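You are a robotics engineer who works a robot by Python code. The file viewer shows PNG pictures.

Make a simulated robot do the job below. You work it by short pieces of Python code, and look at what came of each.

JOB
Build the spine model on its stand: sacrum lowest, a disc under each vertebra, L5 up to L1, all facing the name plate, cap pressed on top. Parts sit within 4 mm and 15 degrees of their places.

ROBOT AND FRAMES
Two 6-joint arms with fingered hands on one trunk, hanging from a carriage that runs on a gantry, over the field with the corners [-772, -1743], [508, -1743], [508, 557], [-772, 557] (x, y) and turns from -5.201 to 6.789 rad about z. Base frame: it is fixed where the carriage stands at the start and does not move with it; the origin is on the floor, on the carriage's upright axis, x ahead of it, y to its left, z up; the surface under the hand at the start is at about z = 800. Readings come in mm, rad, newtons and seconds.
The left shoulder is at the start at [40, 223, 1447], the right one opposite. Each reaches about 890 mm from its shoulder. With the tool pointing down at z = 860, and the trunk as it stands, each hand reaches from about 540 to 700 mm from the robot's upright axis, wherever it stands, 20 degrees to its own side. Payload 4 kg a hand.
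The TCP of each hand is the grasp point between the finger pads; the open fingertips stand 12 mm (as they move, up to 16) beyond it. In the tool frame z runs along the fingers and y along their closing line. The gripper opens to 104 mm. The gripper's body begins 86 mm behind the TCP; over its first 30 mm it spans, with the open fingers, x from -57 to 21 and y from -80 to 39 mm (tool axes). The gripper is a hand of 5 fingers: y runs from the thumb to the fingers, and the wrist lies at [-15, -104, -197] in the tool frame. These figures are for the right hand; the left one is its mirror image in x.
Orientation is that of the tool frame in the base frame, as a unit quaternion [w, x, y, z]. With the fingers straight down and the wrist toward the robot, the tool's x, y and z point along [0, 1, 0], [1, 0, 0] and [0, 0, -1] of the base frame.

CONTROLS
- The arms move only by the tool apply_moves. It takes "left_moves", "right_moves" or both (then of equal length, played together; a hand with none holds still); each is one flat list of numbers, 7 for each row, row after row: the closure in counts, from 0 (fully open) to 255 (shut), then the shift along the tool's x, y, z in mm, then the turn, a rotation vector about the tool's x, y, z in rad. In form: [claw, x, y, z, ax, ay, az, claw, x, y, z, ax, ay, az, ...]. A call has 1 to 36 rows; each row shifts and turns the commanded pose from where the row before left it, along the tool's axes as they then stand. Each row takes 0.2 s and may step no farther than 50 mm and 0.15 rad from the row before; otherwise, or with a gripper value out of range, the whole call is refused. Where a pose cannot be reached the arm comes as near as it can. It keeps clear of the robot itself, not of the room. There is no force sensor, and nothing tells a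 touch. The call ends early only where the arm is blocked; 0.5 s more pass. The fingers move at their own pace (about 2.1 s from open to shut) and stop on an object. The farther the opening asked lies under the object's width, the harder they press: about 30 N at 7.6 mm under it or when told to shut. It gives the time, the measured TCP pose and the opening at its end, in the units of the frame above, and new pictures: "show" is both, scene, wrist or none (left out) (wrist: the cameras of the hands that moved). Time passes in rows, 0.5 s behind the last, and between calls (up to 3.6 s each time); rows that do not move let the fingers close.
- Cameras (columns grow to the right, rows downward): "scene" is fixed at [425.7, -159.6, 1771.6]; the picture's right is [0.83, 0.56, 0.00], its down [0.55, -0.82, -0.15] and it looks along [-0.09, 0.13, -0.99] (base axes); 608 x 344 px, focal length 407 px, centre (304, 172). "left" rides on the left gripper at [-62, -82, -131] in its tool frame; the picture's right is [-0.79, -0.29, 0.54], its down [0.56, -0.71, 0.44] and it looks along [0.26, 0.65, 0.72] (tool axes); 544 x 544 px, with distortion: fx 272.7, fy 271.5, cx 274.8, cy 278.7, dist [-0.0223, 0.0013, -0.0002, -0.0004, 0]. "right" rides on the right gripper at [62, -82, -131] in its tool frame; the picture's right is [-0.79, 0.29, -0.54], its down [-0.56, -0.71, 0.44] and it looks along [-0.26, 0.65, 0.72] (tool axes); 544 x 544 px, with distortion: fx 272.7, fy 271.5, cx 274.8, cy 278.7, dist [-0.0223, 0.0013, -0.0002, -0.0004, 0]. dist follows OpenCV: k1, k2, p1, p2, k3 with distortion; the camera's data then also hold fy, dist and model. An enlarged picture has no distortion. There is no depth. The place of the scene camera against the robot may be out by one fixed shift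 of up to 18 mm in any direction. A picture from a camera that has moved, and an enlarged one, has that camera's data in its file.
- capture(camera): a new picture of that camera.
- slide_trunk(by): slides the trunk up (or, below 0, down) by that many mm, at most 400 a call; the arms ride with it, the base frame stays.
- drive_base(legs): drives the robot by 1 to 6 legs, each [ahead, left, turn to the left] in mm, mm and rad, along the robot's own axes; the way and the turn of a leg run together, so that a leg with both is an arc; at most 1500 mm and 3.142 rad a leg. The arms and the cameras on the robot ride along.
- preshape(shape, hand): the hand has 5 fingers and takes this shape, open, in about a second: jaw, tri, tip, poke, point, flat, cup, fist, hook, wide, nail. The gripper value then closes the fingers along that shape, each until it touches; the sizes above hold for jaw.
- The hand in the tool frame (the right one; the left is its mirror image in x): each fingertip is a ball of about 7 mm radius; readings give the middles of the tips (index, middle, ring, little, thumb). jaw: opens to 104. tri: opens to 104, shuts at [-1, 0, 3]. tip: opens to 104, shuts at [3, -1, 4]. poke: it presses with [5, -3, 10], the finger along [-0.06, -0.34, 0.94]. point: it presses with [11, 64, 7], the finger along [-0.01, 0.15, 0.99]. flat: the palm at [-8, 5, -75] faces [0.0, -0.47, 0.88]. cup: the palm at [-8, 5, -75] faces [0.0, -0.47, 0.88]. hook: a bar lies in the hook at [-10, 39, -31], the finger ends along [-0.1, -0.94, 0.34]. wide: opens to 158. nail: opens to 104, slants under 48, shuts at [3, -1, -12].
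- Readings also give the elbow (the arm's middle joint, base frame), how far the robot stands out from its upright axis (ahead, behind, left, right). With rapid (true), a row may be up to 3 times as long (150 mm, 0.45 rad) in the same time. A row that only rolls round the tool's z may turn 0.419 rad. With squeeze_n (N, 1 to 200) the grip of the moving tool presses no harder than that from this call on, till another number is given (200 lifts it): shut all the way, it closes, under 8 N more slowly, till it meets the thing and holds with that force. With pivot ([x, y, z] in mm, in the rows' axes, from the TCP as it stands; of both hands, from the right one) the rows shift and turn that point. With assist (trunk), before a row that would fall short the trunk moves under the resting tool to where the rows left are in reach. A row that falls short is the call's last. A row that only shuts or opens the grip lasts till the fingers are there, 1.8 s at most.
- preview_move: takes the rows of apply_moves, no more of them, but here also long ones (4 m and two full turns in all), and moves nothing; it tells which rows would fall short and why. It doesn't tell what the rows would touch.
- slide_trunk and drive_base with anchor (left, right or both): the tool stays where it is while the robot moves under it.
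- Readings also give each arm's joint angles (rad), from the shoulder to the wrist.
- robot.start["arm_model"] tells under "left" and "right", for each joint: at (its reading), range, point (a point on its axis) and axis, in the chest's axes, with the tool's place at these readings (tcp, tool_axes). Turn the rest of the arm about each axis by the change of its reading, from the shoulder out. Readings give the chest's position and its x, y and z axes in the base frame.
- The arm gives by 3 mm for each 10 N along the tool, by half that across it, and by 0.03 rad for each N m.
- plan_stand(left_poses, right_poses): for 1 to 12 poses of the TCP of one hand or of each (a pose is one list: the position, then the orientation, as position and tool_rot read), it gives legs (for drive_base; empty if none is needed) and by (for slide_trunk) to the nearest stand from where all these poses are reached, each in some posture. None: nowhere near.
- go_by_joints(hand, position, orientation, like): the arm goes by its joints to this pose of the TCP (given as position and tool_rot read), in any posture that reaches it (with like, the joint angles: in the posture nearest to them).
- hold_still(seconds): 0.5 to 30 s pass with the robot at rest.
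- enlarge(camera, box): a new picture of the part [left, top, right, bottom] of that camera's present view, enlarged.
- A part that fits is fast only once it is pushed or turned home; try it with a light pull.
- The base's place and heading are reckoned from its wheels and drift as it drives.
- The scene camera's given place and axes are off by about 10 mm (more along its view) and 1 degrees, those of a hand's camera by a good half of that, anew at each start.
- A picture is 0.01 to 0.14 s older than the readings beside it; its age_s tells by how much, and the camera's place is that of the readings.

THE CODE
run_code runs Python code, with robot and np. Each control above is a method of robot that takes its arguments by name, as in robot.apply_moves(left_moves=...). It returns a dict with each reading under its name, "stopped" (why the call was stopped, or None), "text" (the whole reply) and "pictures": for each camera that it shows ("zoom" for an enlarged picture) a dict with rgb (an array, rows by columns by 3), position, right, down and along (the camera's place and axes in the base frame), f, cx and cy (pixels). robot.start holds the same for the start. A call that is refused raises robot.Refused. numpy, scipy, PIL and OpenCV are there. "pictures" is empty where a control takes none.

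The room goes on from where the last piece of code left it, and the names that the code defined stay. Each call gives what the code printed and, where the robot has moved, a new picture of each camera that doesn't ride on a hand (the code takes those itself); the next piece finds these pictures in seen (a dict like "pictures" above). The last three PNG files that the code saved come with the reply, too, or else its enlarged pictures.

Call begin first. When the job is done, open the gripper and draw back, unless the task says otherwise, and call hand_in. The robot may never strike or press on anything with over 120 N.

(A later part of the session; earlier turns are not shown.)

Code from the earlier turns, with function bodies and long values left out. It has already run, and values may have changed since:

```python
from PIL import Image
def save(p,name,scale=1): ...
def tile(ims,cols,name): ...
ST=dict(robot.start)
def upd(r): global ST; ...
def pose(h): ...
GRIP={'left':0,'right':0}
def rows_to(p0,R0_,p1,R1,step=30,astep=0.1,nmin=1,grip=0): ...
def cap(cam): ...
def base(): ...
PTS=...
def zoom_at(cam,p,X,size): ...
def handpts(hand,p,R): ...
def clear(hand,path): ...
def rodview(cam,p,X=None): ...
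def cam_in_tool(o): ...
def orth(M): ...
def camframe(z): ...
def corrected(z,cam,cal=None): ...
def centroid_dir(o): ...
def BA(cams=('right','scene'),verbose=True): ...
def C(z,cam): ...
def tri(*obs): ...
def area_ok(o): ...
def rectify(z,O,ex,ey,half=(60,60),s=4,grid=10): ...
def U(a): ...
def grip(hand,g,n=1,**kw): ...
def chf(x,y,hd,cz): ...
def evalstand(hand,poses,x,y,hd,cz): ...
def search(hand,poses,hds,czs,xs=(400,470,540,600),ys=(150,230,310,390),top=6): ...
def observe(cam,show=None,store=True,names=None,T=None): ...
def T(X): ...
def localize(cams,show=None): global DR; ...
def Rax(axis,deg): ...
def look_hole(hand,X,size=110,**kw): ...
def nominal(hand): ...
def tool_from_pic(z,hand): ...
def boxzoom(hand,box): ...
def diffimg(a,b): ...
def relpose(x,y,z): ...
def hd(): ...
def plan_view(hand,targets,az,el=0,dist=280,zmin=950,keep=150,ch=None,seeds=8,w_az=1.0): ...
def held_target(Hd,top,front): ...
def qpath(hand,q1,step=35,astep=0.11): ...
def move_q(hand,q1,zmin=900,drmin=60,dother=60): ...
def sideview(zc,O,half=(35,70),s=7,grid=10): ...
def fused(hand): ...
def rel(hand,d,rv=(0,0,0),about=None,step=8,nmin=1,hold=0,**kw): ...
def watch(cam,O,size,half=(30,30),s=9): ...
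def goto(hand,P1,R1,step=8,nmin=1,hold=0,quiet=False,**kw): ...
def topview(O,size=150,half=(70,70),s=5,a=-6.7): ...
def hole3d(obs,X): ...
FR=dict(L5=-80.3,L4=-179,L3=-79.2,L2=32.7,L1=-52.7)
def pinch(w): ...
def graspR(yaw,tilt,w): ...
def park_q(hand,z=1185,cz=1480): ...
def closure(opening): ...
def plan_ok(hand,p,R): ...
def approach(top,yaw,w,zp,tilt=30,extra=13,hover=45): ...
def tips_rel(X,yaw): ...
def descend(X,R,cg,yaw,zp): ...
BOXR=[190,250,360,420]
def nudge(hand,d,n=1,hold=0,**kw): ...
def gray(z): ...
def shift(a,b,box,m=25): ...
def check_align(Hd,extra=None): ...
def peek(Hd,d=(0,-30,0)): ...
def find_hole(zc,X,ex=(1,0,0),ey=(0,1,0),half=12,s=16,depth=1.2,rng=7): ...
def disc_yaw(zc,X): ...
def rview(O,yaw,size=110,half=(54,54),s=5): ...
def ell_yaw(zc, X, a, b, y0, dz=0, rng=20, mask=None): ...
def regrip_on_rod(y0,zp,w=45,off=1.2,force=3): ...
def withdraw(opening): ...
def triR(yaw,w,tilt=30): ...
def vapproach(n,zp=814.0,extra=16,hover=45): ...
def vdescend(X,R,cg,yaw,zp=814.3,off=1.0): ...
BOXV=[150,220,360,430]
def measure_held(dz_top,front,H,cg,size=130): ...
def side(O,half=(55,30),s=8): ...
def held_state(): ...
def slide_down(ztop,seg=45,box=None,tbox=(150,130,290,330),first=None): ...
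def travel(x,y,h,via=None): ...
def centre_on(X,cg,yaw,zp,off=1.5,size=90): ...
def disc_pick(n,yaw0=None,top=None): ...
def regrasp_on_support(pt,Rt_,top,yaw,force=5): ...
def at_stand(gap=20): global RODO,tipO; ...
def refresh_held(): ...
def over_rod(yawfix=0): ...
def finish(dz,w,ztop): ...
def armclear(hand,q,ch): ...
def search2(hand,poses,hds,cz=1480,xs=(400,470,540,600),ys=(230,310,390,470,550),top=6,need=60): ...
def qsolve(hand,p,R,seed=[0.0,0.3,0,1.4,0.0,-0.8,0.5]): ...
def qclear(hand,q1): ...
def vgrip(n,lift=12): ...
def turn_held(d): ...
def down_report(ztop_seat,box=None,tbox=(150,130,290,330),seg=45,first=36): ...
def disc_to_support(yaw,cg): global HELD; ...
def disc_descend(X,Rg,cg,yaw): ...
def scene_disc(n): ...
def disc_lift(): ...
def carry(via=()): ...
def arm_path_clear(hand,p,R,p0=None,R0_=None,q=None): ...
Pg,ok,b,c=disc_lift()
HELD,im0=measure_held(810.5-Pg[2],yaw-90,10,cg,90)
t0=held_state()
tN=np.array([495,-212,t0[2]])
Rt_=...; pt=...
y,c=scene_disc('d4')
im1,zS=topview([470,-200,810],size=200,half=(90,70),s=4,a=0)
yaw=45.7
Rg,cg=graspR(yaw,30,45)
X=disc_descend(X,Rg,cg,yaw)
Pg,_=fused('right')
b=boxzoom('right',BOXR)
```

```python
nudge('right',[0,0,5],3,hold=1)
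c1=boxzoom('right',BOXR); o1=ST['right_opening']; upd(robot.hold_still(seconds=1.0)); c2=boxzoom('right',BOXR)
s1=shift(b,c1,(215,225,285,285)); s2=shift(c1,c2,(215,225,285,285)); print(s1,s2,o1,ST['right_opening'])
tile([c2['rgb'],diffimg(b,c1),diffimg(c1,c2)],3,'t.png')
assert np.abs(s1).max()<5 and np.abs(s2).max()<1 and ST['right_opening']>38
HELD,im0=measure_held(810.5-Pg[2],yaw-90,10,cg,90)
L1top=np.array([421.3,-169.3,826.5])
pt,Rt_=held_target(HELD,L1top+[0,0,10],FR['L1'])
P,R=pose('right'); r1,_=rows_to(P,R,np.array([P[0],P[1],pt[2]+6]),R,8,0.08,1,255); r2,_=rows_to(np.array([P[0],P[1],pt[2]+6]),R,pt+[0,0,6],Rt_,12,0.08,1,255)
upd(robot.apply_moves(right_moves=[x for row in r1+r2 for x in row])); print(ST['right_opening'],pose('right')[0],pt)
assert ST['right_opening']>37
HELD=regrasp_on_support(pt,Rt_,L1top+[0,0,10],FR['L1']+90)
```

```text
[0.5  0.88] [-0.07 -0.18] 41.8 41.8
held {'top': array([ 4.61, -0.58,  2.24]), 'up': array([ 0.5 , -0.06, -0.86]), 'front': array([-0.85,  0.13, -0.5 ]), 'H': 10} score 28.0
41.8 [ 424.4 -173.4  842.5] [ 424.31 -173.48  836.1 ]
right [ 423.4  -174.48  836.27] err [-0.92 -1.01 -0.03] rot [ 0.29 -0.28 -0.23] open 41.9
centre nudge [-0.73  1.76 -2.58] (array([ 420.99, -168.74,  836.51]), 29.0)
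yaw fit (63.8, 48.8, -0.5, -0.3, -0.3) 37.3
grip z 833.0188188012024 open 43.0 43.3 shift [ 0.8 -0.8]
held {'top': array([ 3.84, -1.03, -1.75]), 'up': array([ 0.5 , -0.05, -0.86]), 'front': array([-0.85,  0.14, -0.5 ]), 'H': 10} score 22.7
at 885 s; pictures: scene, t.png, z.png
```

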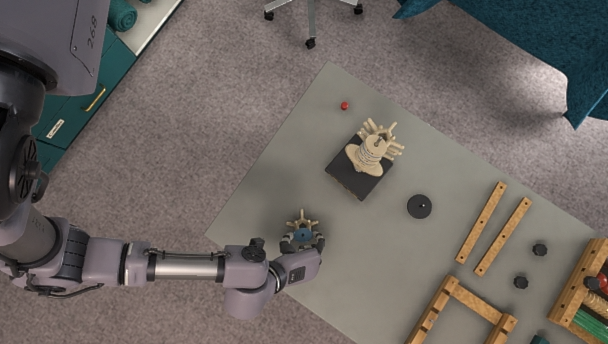

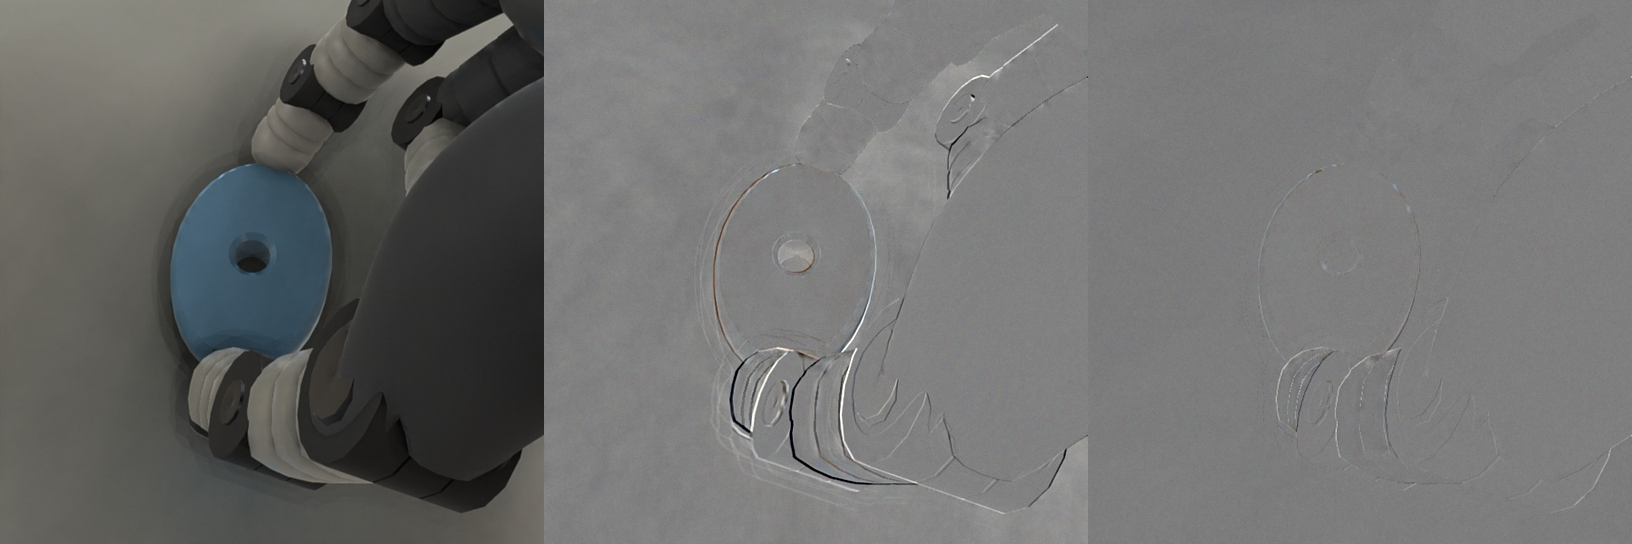

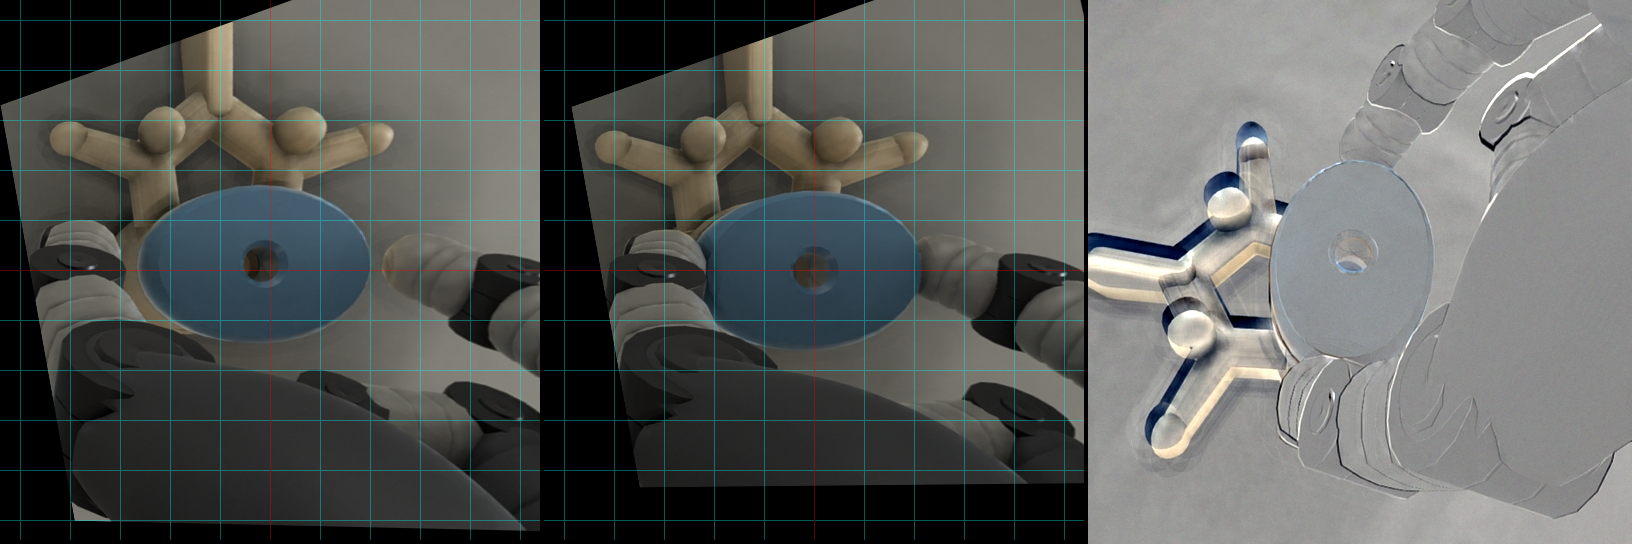

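```python
print(pose('right'))
print(HELD)
print({k:v for k,v in ST.items() if k not in ('text','pictures')})
```

```text
(array([ 421.6, -172.4,  840.2]), array([[-0.4 ,  0.87, -0.28],
       [ 0.77,  0.49,  0.42],
       [ 0.5 , -0.05, -0.86]]))
{'top': array([ 3.84, -1.03, -1.75]), 'up': array([ 0.5 , -0.05, -0.86]), 'front': array([-0.85,  0.14, -0.5 ]), 'H': 10}
{'stopped': None, 'time': 885.4, 'left_position': [316.5, 460.3, 1184.6], 'left_tool_rot': [0.213, 0.554, 0.79, -0.152], 'left_opening': 46.3, 'left_shape': 'tip', 'left_fingertips': [[-8.3, 28.7, 4.9], [10.3, -4.0, -46.7], [26.2, -7.3, -55.0], [42.5, -10.1, -60.8], [0.5, -31.4, 3.0]], 'left_joint angles': [0.332, 0.688, 0.0, 1.808, 1.182, -1.382, 0.255], 'left_elbow': [-67.2, 355.8, 1239.5], 'right_position': [421.6, -172.4, 840.2], 'right_tool_rot': [-0.236, 0.493, 0.83, 0.111], 'right_opening': 43.3, 'right_shape': 'tip', 'right_fingertips': [[7.9, 26.2, 3.6], [-10.5, -3.5, -57.0], [-27.2, -5.5, -65.8], [-42.3, -7.9, -68.8], [-0.6, -30.8, 2.7]], 'right_joint angles': [-0.386, 0.29, 0.0, 1.66, 0.915, -0.698, -0.15], 'right_elbow': [129.0, -410.8, 1161.1], 'trunk travel left (down, up)': [-733.0, 67.0], 'robot x, y, heading': [19.8, -102.5, 0.523], 'stands out': [595.0, 120.0, 517.0, 429.0], 'chest position': [16.8, -103.8, 1480.0], 'chest axes': [[0.8679, 0.4967, 0.0], [-0.4967, 0.8679, 0.0], [0.0, 0.0, 1.0]], 'arm_model': {'left': {'at': [0.32585, -0.15062, 0.0, 1.56294, -0.15115, -1.24302, 0.0014], 'range': [[-1.15192, 2.96706], [-0.40143, 2.56563], [0.0, 0.0], [0.03491, 2.51327], [-2.86234, 2.86234], [-2.00713, 2.00713], [-3.00197, 3.00197]], 'point': [[40.0, 152.4, 0.0], [40.0, 223.0, 0.0], [72.7, 207.5, -96.7], [177.6, 171.3, -312.6], [280.8, 166.7, -310.1], [480.4, 229.0, -244.4], [513.5, 229.0, -288.3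]], 'axis': [[0.0, -1.0, 0.0], [0.9474, 0.0, 0.3202], [0.0, 0.0, 0.0], [-0.0481, -0.9887, 0.1422], [-0.9498, 0.0012, -0.3128], [-0.001, -1.0, -0.0008], [-0.6019, -0.0001, 0.7985]], 'slides': [False, False, False, False, False, False, False], 'tcp': [584.9, 214.0, -441.6], 'tool_axes': [[-0.0001, 1.0, 0.0], [1.0, 0.0001, 0.0001], [0.0001, 0.0, -1.0]]}, 'right': {'at': [0.05533, 0.6072, 0.0, 2.13209, -2.64452, 1.46241, -2.8311], 'range': [[-1.15192, 2.96706], [-0.40143, 2.56563], [0.0, 0.0], [0.03491, 2.51327], [-2.86234, 2.86234], [-2.00713, 2.00713], [-3.00197, 3.00197]], 'point': [[40.0, -152.3, 0.0], [40.0, -223.0, 0.0], [44.7, -281.9, -84.6], [85.9, -419.4, -280.5], [184.3, -404.0, -252.8], [341.5, -280.6, -162.8], [374.6, -280.6, -206.7]], 'axis': [[0.0, -1.0, 0.0], [-0.9985, 0.0, -0.0554], [0.0, 0.0, 0.0], [-0.0316, -0.8212, 0.5697], [0.8211, 0.3037, 0.4833], [-0.244, 0.9522, -0.1838], [0.6018, 0.0, -0.7986]], 'slides': [False, False, False, False, False, False, False], 'tcp': [445.9, -265.6, -360.1], 'tool_axes': [[0.0, 1.0, 0.0], [1.0, 0.0, 0.0], [0.0, 0.0, -1.0]]}}, "right joints allow a turn about the tool's z of": [2.967, -2.618], "left joints allow a turn about the tool's z of": [1.396, -1.047], 'right hand out of reach, approached as far as the arm can': "row 8 (row 8: the arm would meet the robot's body; short by 9.0 mm and 0.052 rad)"}
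at 885 s; pictures: none, as the robot has not moved
```

```python
carry(via=[(-30,100,5)])
print(ST['right_opening'])
RODO=np.array([440.4,42.2,1111.]); tipO=RODO.copy()
im=at_stand(); save({'rgb':im},'t.png')
print(ST['right_opening'])
```

```text
True [ 0.23  0.51  0.    2.04  0.81 -1.44  0.59] (np.float64(0.41), np.float64(0.09)) 914 166
right at [ 617.5  -96.3 1177.6] err [ 0.54 -0.45  1.08] rot err [0.14 0.21 0.28] open 42.9 (np.float64(0.41), np.float64(0.07))
base [-32.8, 97.1, 0.081] chest [-32.5, 100.0, 1479.5] R [515.1, -147.9, 1176.9] L [478.5, 483.3, 1184.1]
base [-36.6, 447.4, -0.177] chest [-36.8, 445.2, 1480.3] R [431.5, 68.3, 1176.4] L [552.5, 689.2, 1184.5]
41.3
rows 18 zmin 991 rod 218 other 215
left [ 558.6  241.2 1053.5] [0.674, -0.159, 0.0, 0.618, 1.761, -0.998, -1.36]
41.3
at 903 s; pictures: scene, t.png
```

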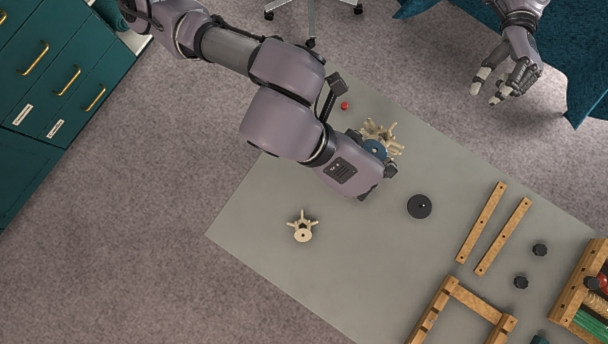

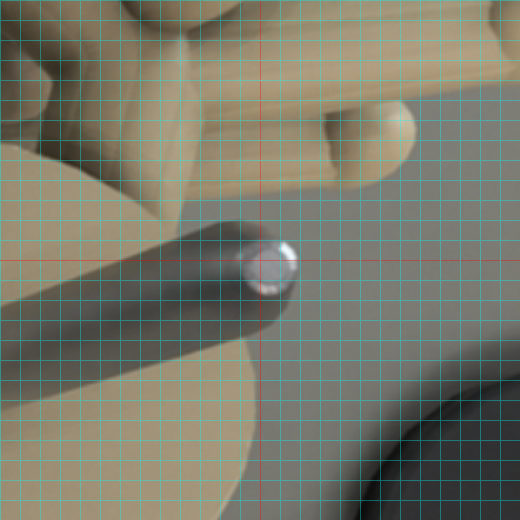

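```python
RODO=np.array([440.8,41.9,1111.]); tipO=RODO.copy()
pr=cap('right'); pl=cap('left')
hs=held_state(); print(hs)
tile([pr['rgb'],pl['rgb']],2,'t.png')
```

```text
[ 442.3    10.09 1141.47]
at 903 s; pictures: t.png
```

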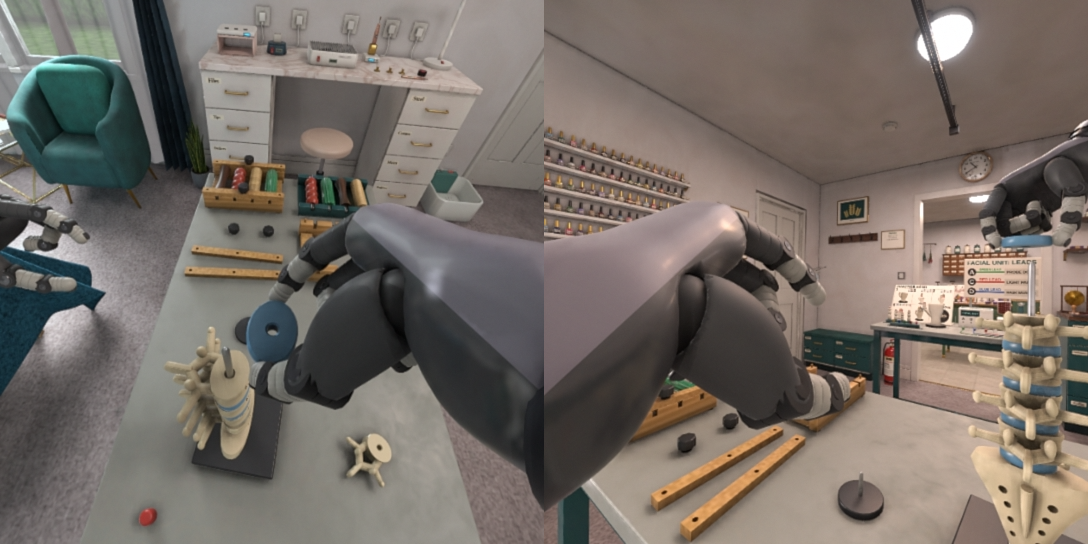

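```python
h=over_rod(-2); print(ST['right_opening'], ST['right_fingertips'])
```

```text
held moved [0.   0.25 0.  ] 29.8
right [ 439.08   37.99 1122.28] err [-1.84 -1.06 -0.24] rot [-0.1   0.   -0.22] open 41.3
left image right dir -185 | right image right dir -95 | hole (array([ 440.05,   40.44, 1125.53]), 29.1) rod [ 440.8   41.9 1111. ] bottom gap 4.5
41.3 [[7.9, 26.2, 3.6], [-10.5, -3.5, -57.0], [-27.2, -5.5, -65.8], [-42.3, -7.9, -68.8], [0.2, -29.3, 2.6]]
at 906 s; pictures: scene, al.png
```

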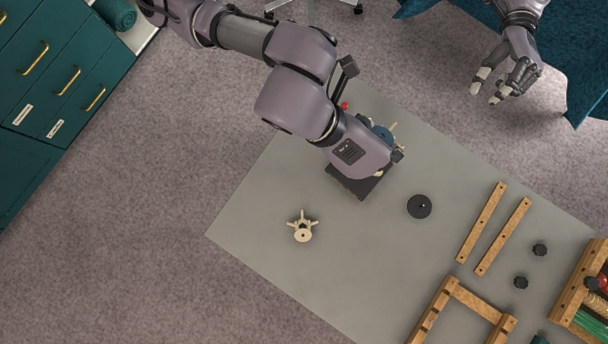

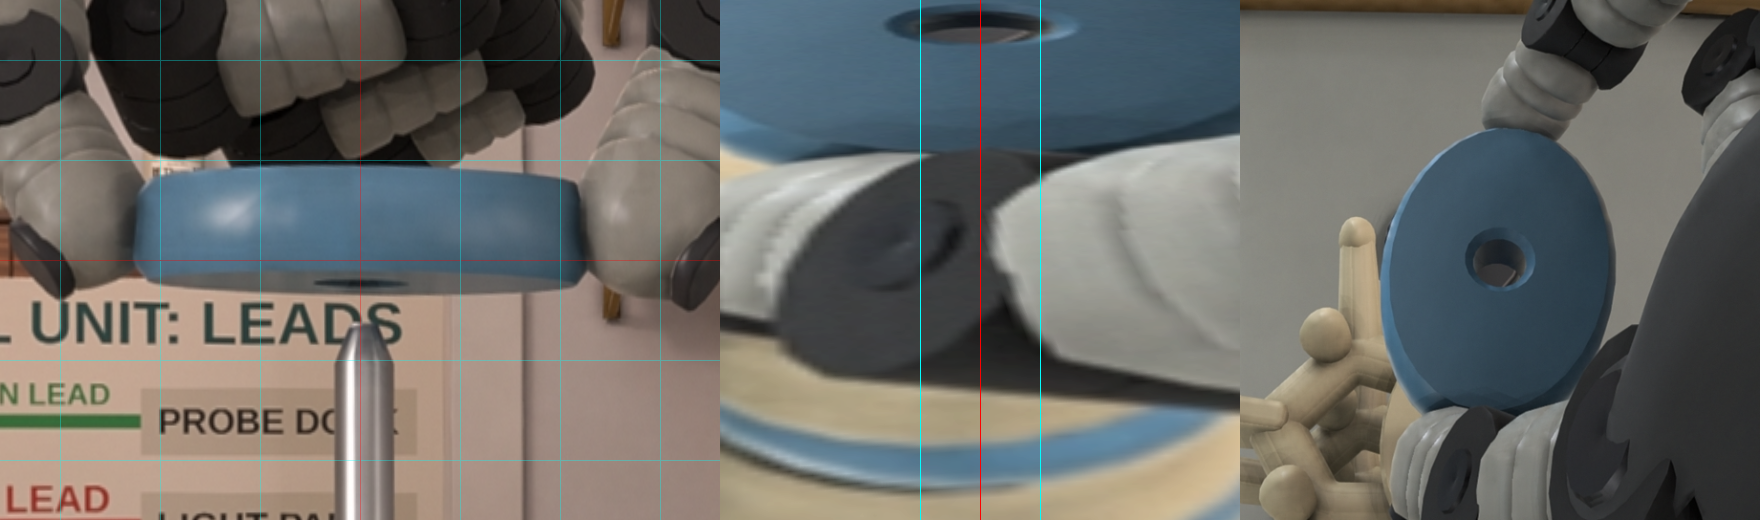

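```python
nudge('right',[-0.2,1.5,0],2,hold=2); h=check_align(HELD); print(ST['right_opening'])
```

```text
left image right dir -185 | right image right dir -95 | hole (array([ 440.48,   42.47, 1126.74]), 29.4) rod [ 440.8   41.9 1111. ] bottom gap 5.7
41.3
at 907 s; pictures: scene, al.png
```

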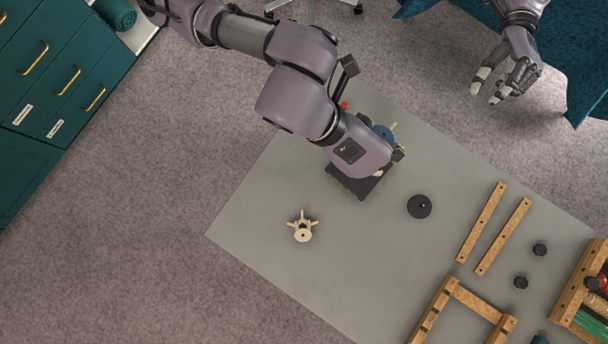

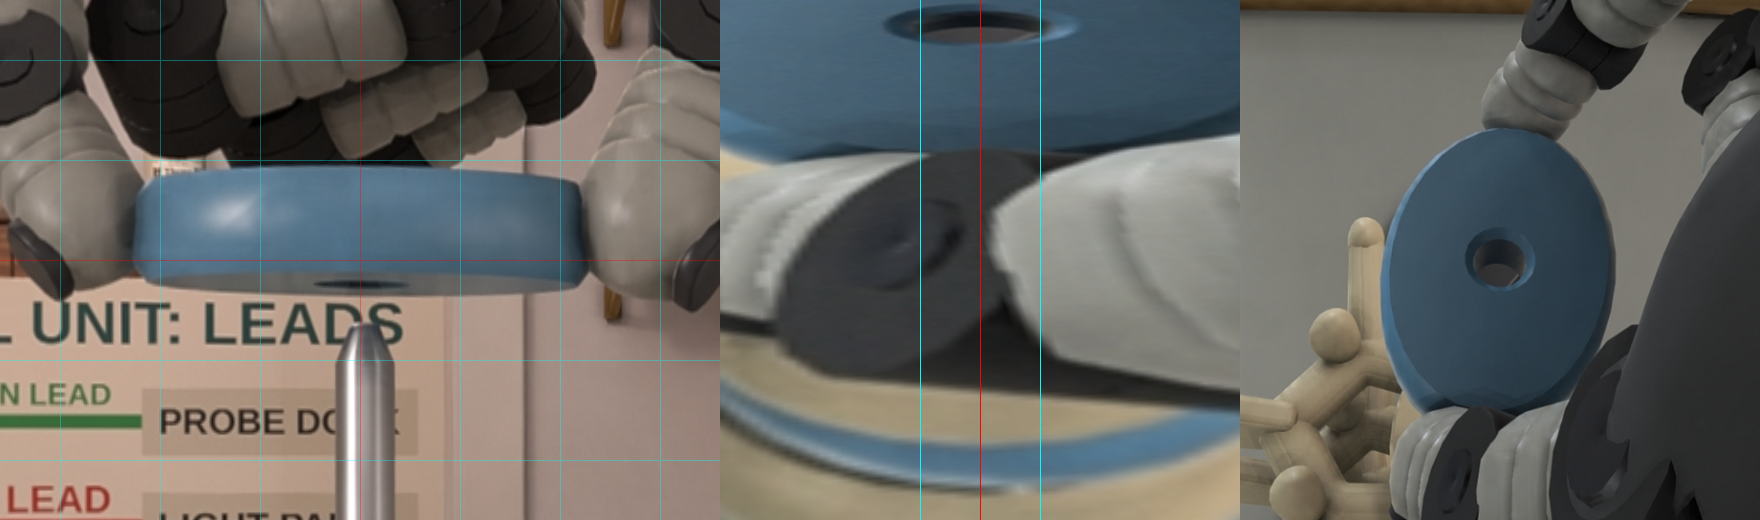

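```python
down_report(1069,box=BOXR,tbox=(280,20,380,110),seg=36,first=20)
```

```text
top [ 440.01   42.62 1106.38] shift px [-0.09 -0.03] open 41.3
top [ 441.26   41.01 1074.67] shift px [-2.69  7.45] open 37.7
CHECK
at 910 s; pictures: scene, z.png
```

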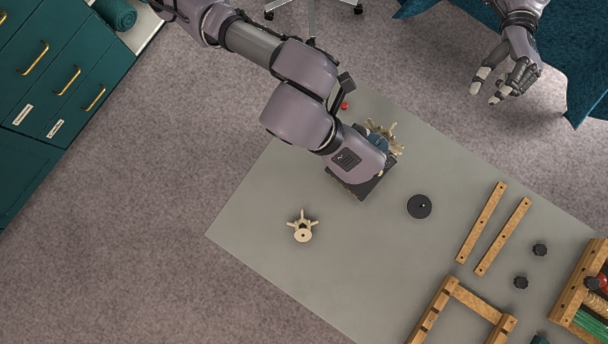

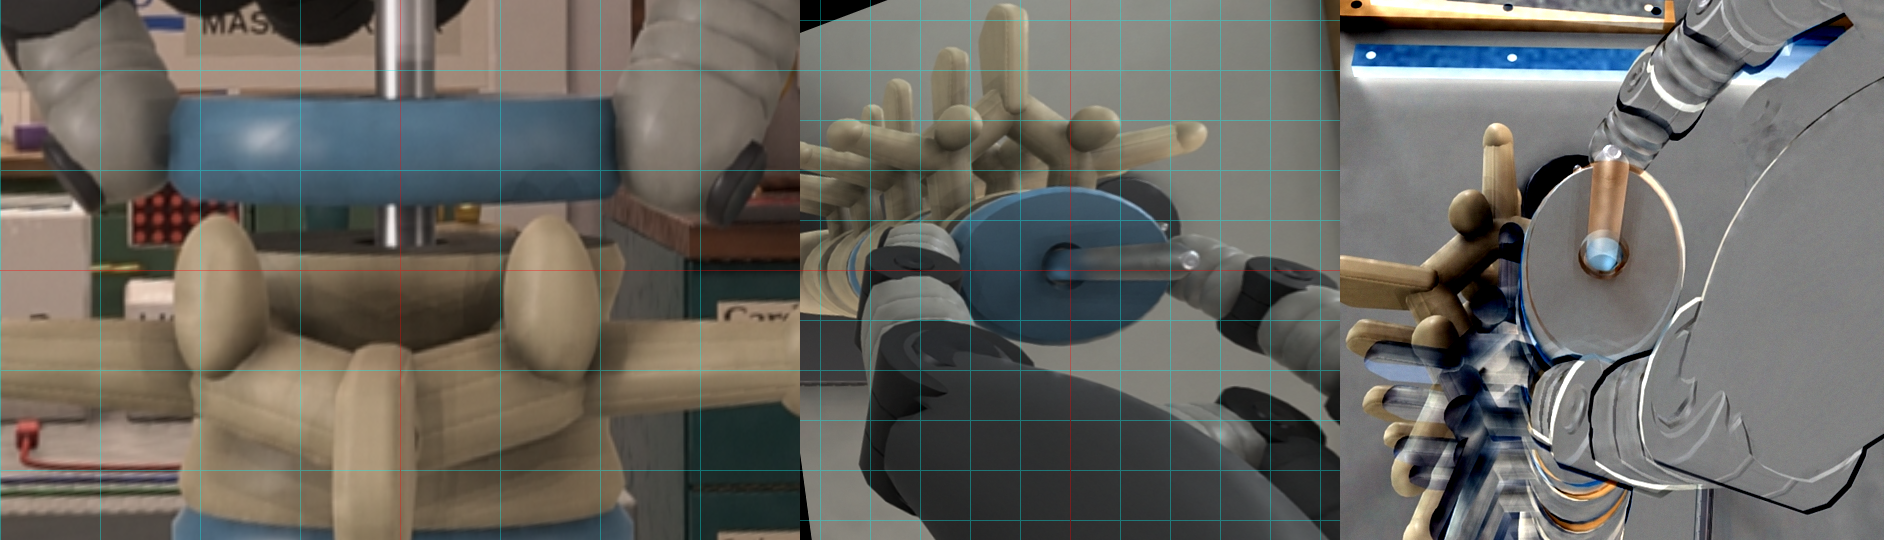

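```python
zS=finish(4.4,45,1069.5); STACK=1072
```

```text
at 917 s; pictures: scene, z.png
```

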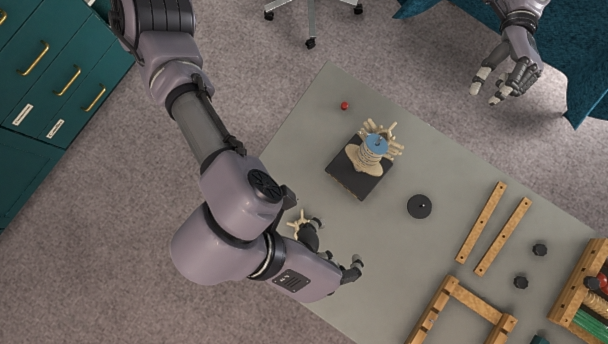

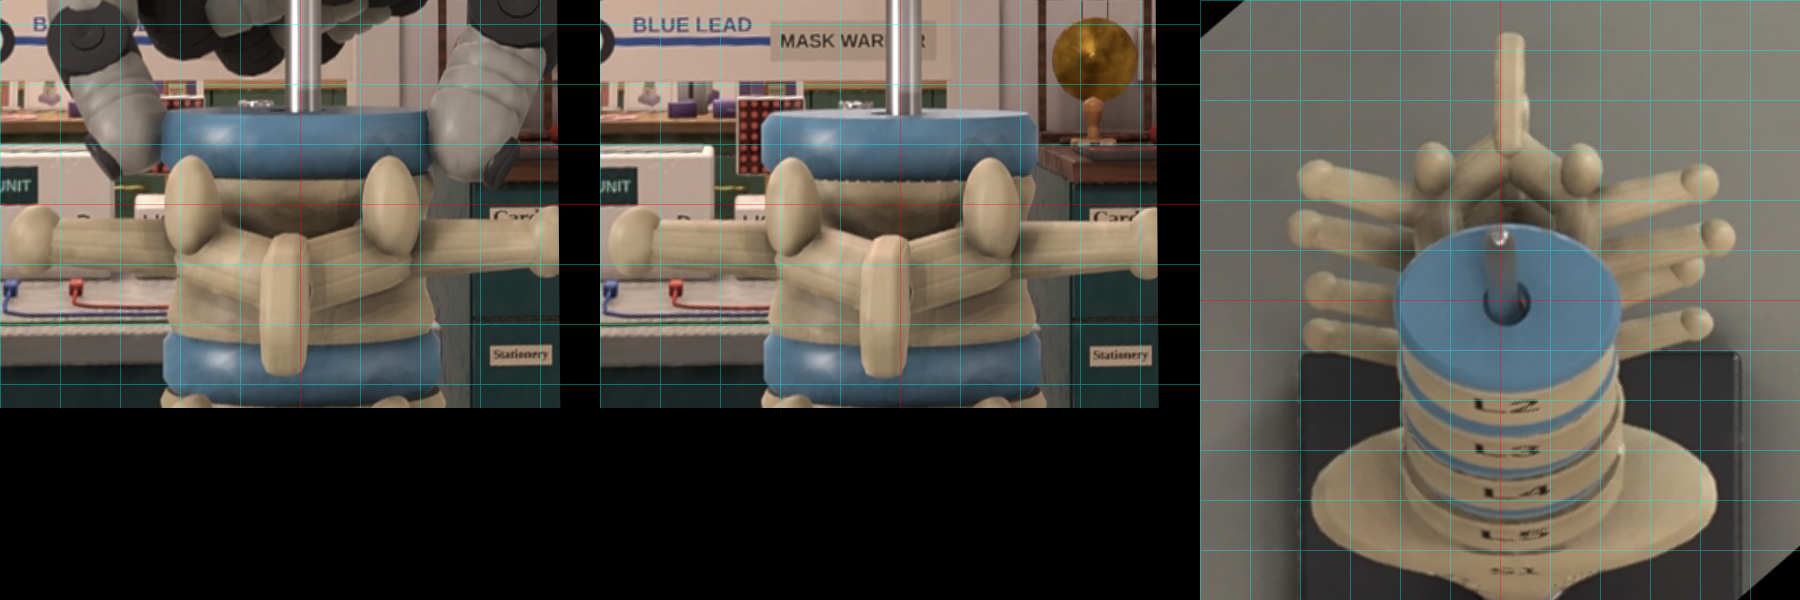

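```python
PTS.pop('d4',None)
upd(robot.preshape(shape='tri',hand='right')); GRIP['right']=0
travel(-66,-32,22)
im,zS=topview([421.2,-169.5,826.3],half=(60,60),a=-52.7+90); save({'rgb':im},'t.png')
X,Rg,cg,yaw=vapproach('L1')
```

```text
rows 18 zmin 1008 rod 248 other 395
left [ 552.9  688.8 1184.9] [0.33, 0.688, 0.0, 1.817, 1.171, -1.379, 0.253]
rows 6 zmin 1173 rod 85 other 620
right [ 438.3   18.3 1181.7] [0.332, 0.688, 0.0, 1.806, 1.18, -1.382, 0.246]
base [-60.5, -26.4, 0.398] chest [-58.5, -25.4, 1477.4] R [572.5, -127.7, 1182.8] L [306.7, 499.3, 1184.1]
((True, array([-0.24,  0.6 ,  0.  ,  1.73,  1.26, -0.91, -0.26]), (np.float64(0.65), np.float64(0.08))), (925, 159)) (array([-0.03,  0.42,  0.  ,  1.19,  1.36, -0.89, -0.73]), np.float64(0.06604691968770061))
hole (array([ 420.4 , -169.23,  826.  ]), 30.4) vs predicted [ 420.65 -169.23  826.  ] open 57.2
at 934 s; pictures: scene, t.png, z.png
```

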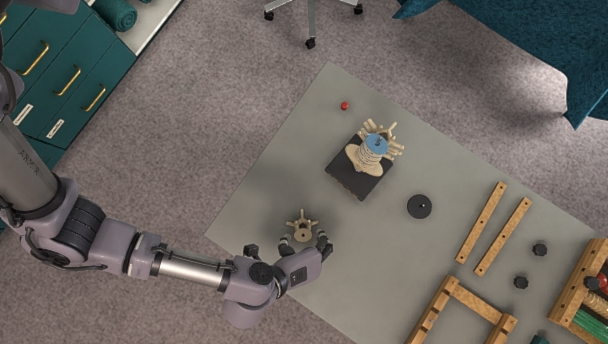

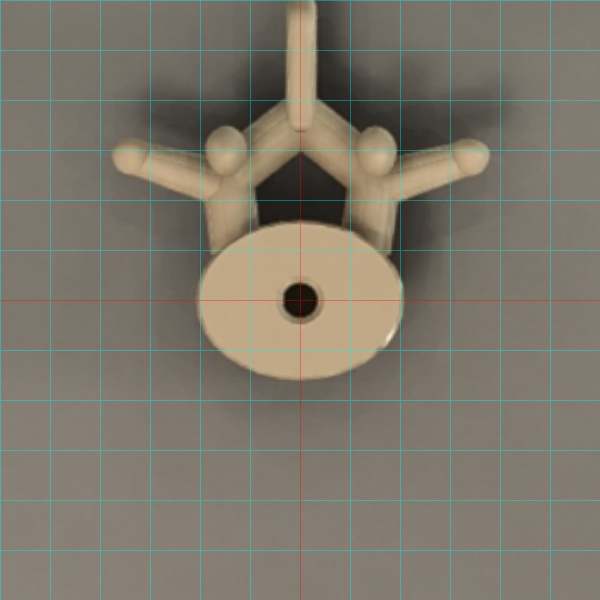

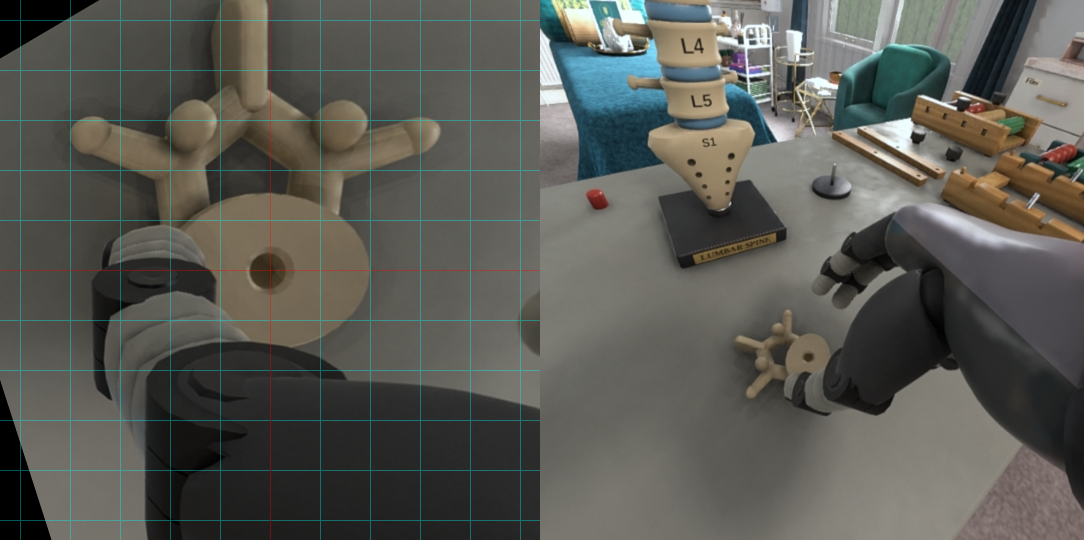

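```python
X[2]=826.3; im=vdescend(X,Rg,cg,yaw,zp=814.5,off=2.5); save({'rgb':im},'t.png')
```

```text
final nudge [-0.37  0.49 -4.26] (array([ 420.78, -169.98,  826.26]), 27.7)
[ 420.23 -167.71  817.65] [ 420.08 -168.14  817.7 ]
at 937 s; pictures: scene, t.png
```

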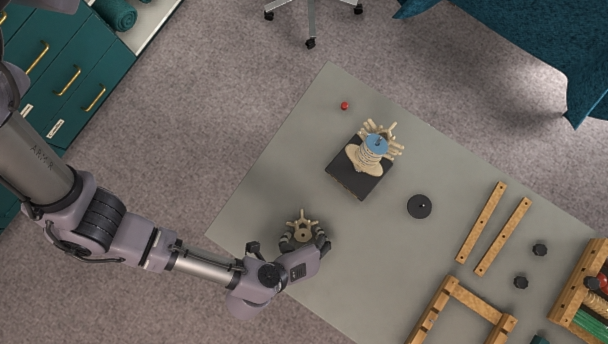

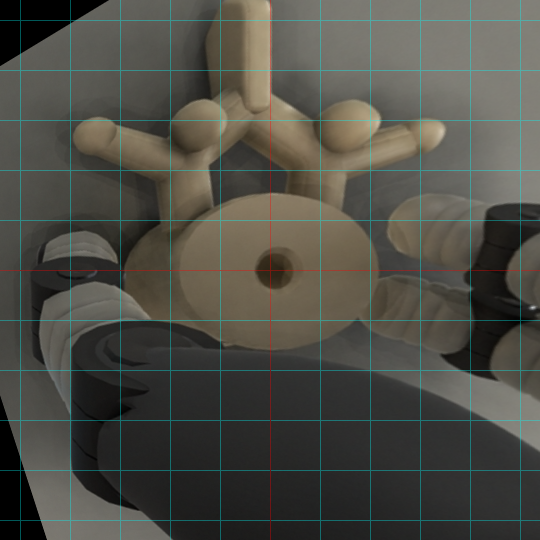

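```python
Pg,ok=vgrip('L1'); print(ok)
a=boxzoom('right',BOXV); upd(robot.hold_still(seconds=3)); b=boxzoom('right',BOXV)
print(shift(a,b,(150,130,290,330)),ST['right_opening'])
HELD,im0=measure_held(826.3-Pg[2],yaw-90,26,cg)
tile([im0,diffimg(a,b)],2,'t.png')
```

```text
[ 420.32 -167.68  817.81] 34.0 34.0 [[8.3, 22.9, 3.7], [-10.3, 25.0, 3.9]] [0.5, -25.9, 2.9]
True
[-0.02 -0.  ] 34.0
held {'top': array([ 2.  ,  1.01, -8.62]), 'up': array([ 0.5 ,  0.03, -0.87]), 'front': array([-0.87,  0.  , -0.5 ]), 'H': 26} score 28.1
at 944 s; pictures: scene, g.png, t.png
```

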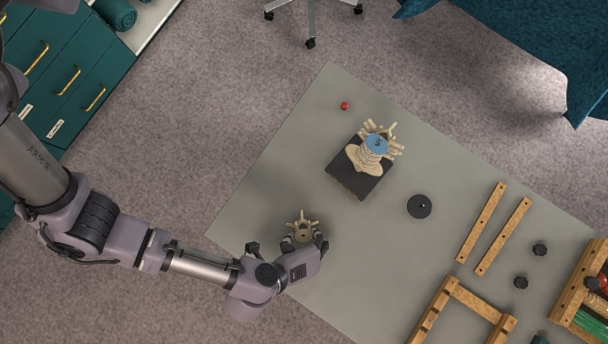

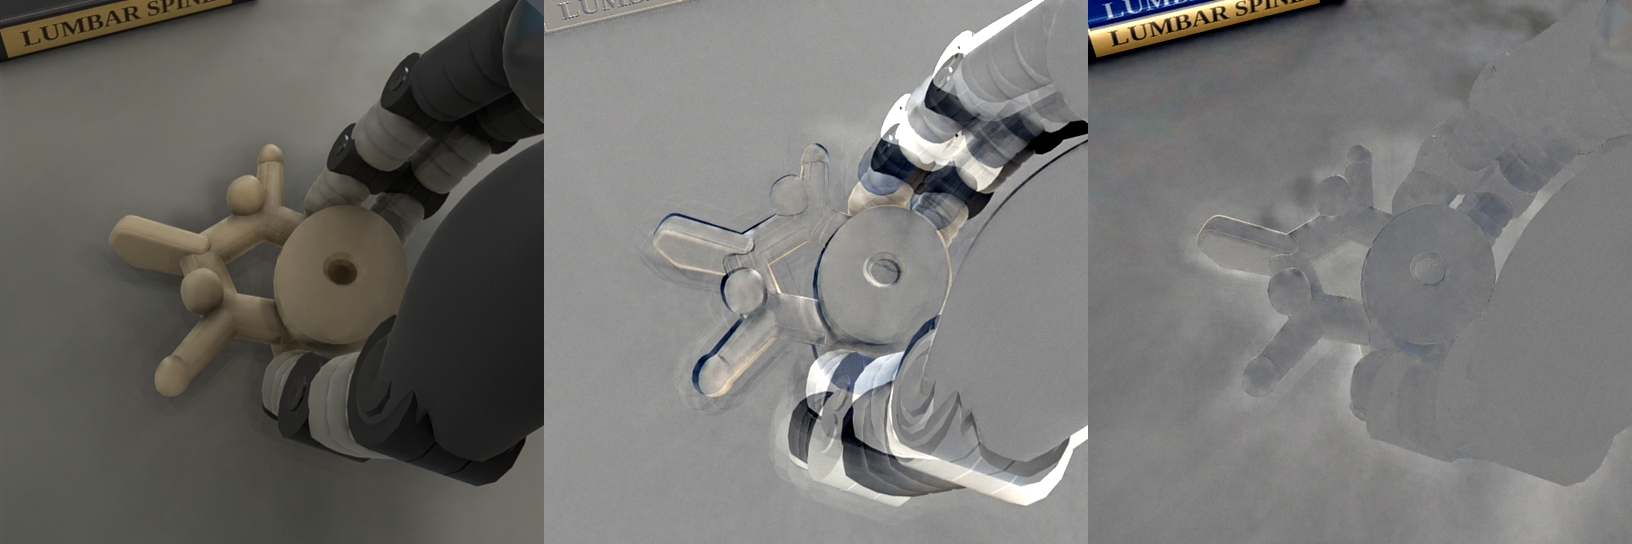

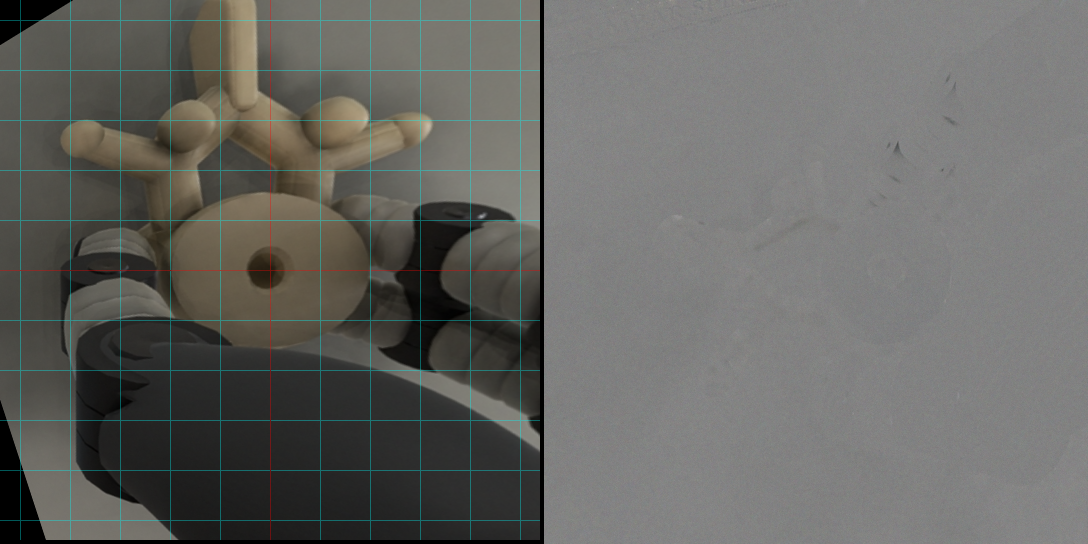

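```python
turn_held(1.8)
carry(via=[(-30,100,5)])
print(ST['right_opening'])
RODO=np.array([440.6,42.0,1111.]); tipO=RODO.copy()
im=at_stand(); save({'rgb':im},'t.png')
print(ST['right_opening'])
```

```text
True [ 0.17  0.58  0.    2.06  0.9  -1.33  0.49] (np.float64(0.45), np.float64(0.11)) 914 144
right at [ 529.9  -89.5 1172.1] err [ 0.24 -0.53  0.59] rot err [ 0.05 -0.17 -0.19] open 34.9 (np.float64(0.45), np.float64(0.09))
base [-29.6, 100.4, 0.094] chest [-28.0, 101.1, 1478.4] R [514.3, -139.6, 1170.7] L [479.1, 488.9, 1184.0]
base [-36.4, 440.5, -0.184] chest [-34.5, 444.1, 1478.4] R [420.9, 65.0, 1171.3] L [557.5, 680.2, 1184.1]
34.0
rows 18 zmin 990 rod 210 other 165
left [ 559.2  234.1 1051.8] [0.682, -0.152, 0.0, 0.595, 1.772, -1.009, -1.379]
34.2
at 961 s; pictures: scene, t.png
```

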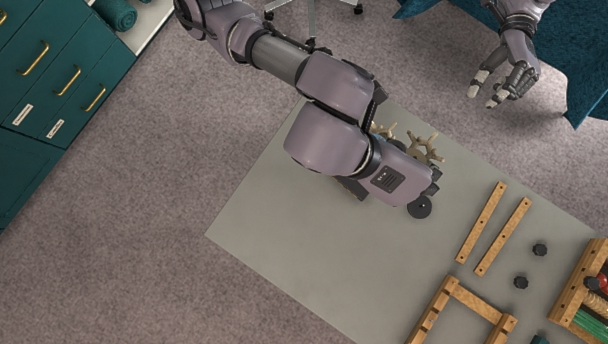

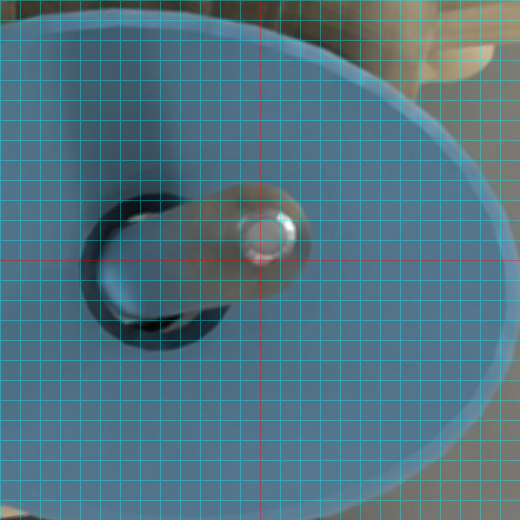

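```python
RODO=np.array([440.9,43.1,1111.]); tipO=RODO.copy()
h=over_rod(0); print(ST['right_opening'])
```

```text
held moved [-0.31 -0.62  0.  ] 39.9
right [ 440.67   45.43 1133.95] err [-0.2  -0.94  0.44] rot [-0.22  0.35  0.35] open 34.1
left image right dir -185 | right image right dir -92 | hole (array([ 441.82,   42.14, 1142.29]), 42.2) rod [ 440.9   43.1 1111. ] bottom gap 5.3
34.1
at 964 s; pictures: scene, al.png
```

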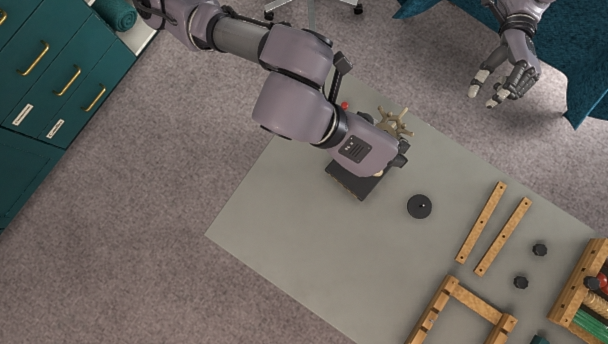

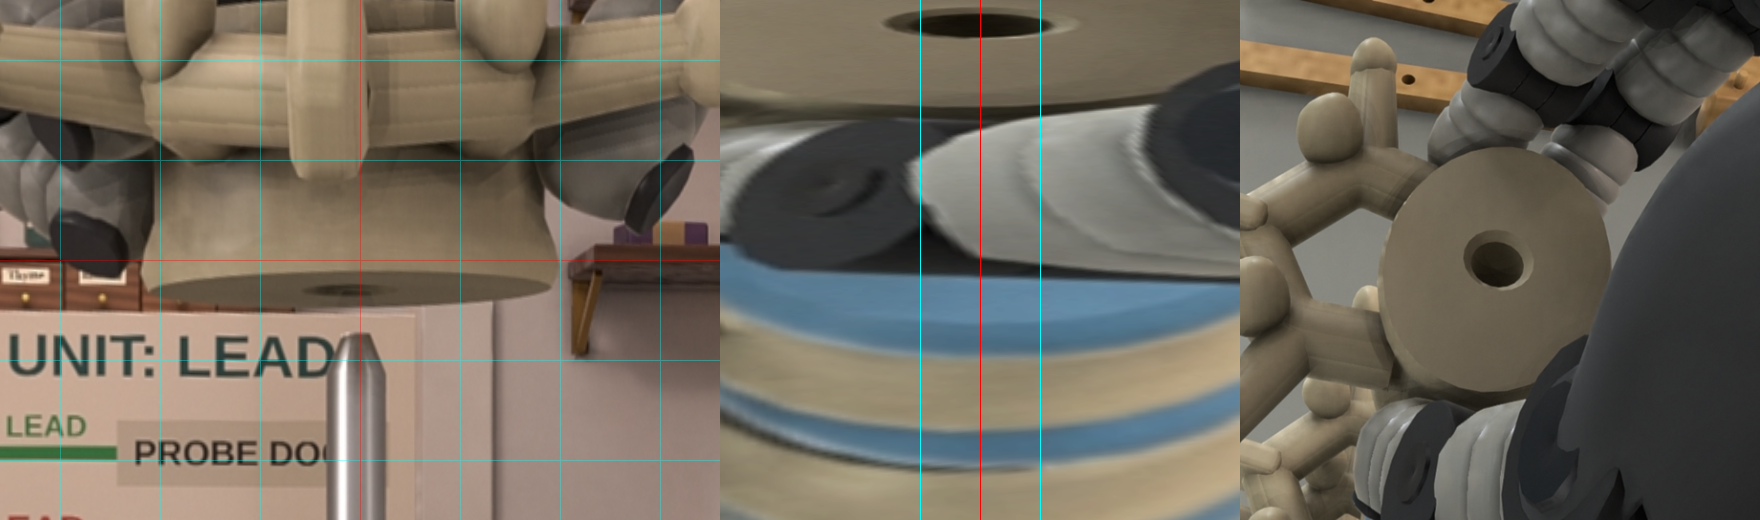

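```python
nudge('right',[-0.7,0.2,0],2,hold=2)
down_report(1095,seg=36,first=20)
```

```text
top [ 440.84   43.92 1122.51] shift px [0.2  2.67] open 34.2
top [ 441.17   43.11 1100.28] shift px [-0.89  3.55] open 34.2
at 968 s; pictures: scene, z.png
```

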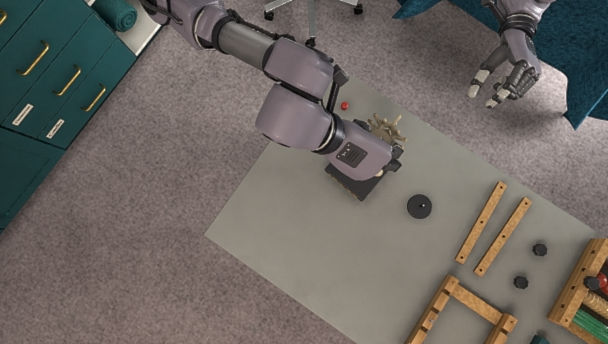

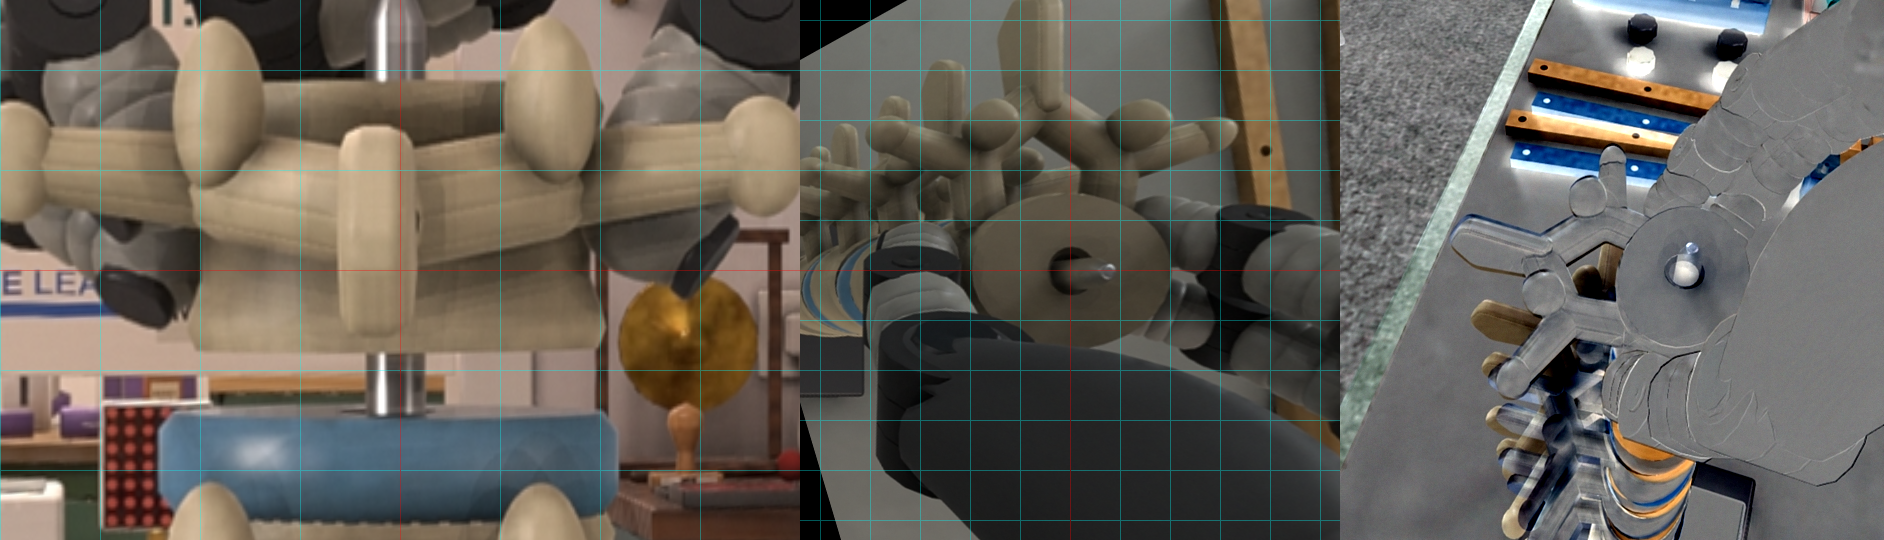

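```python
zS=finish(6.5,41,1095.5); STACK=1100
```

```text
at 975 s; pictures: scene, z.png
```

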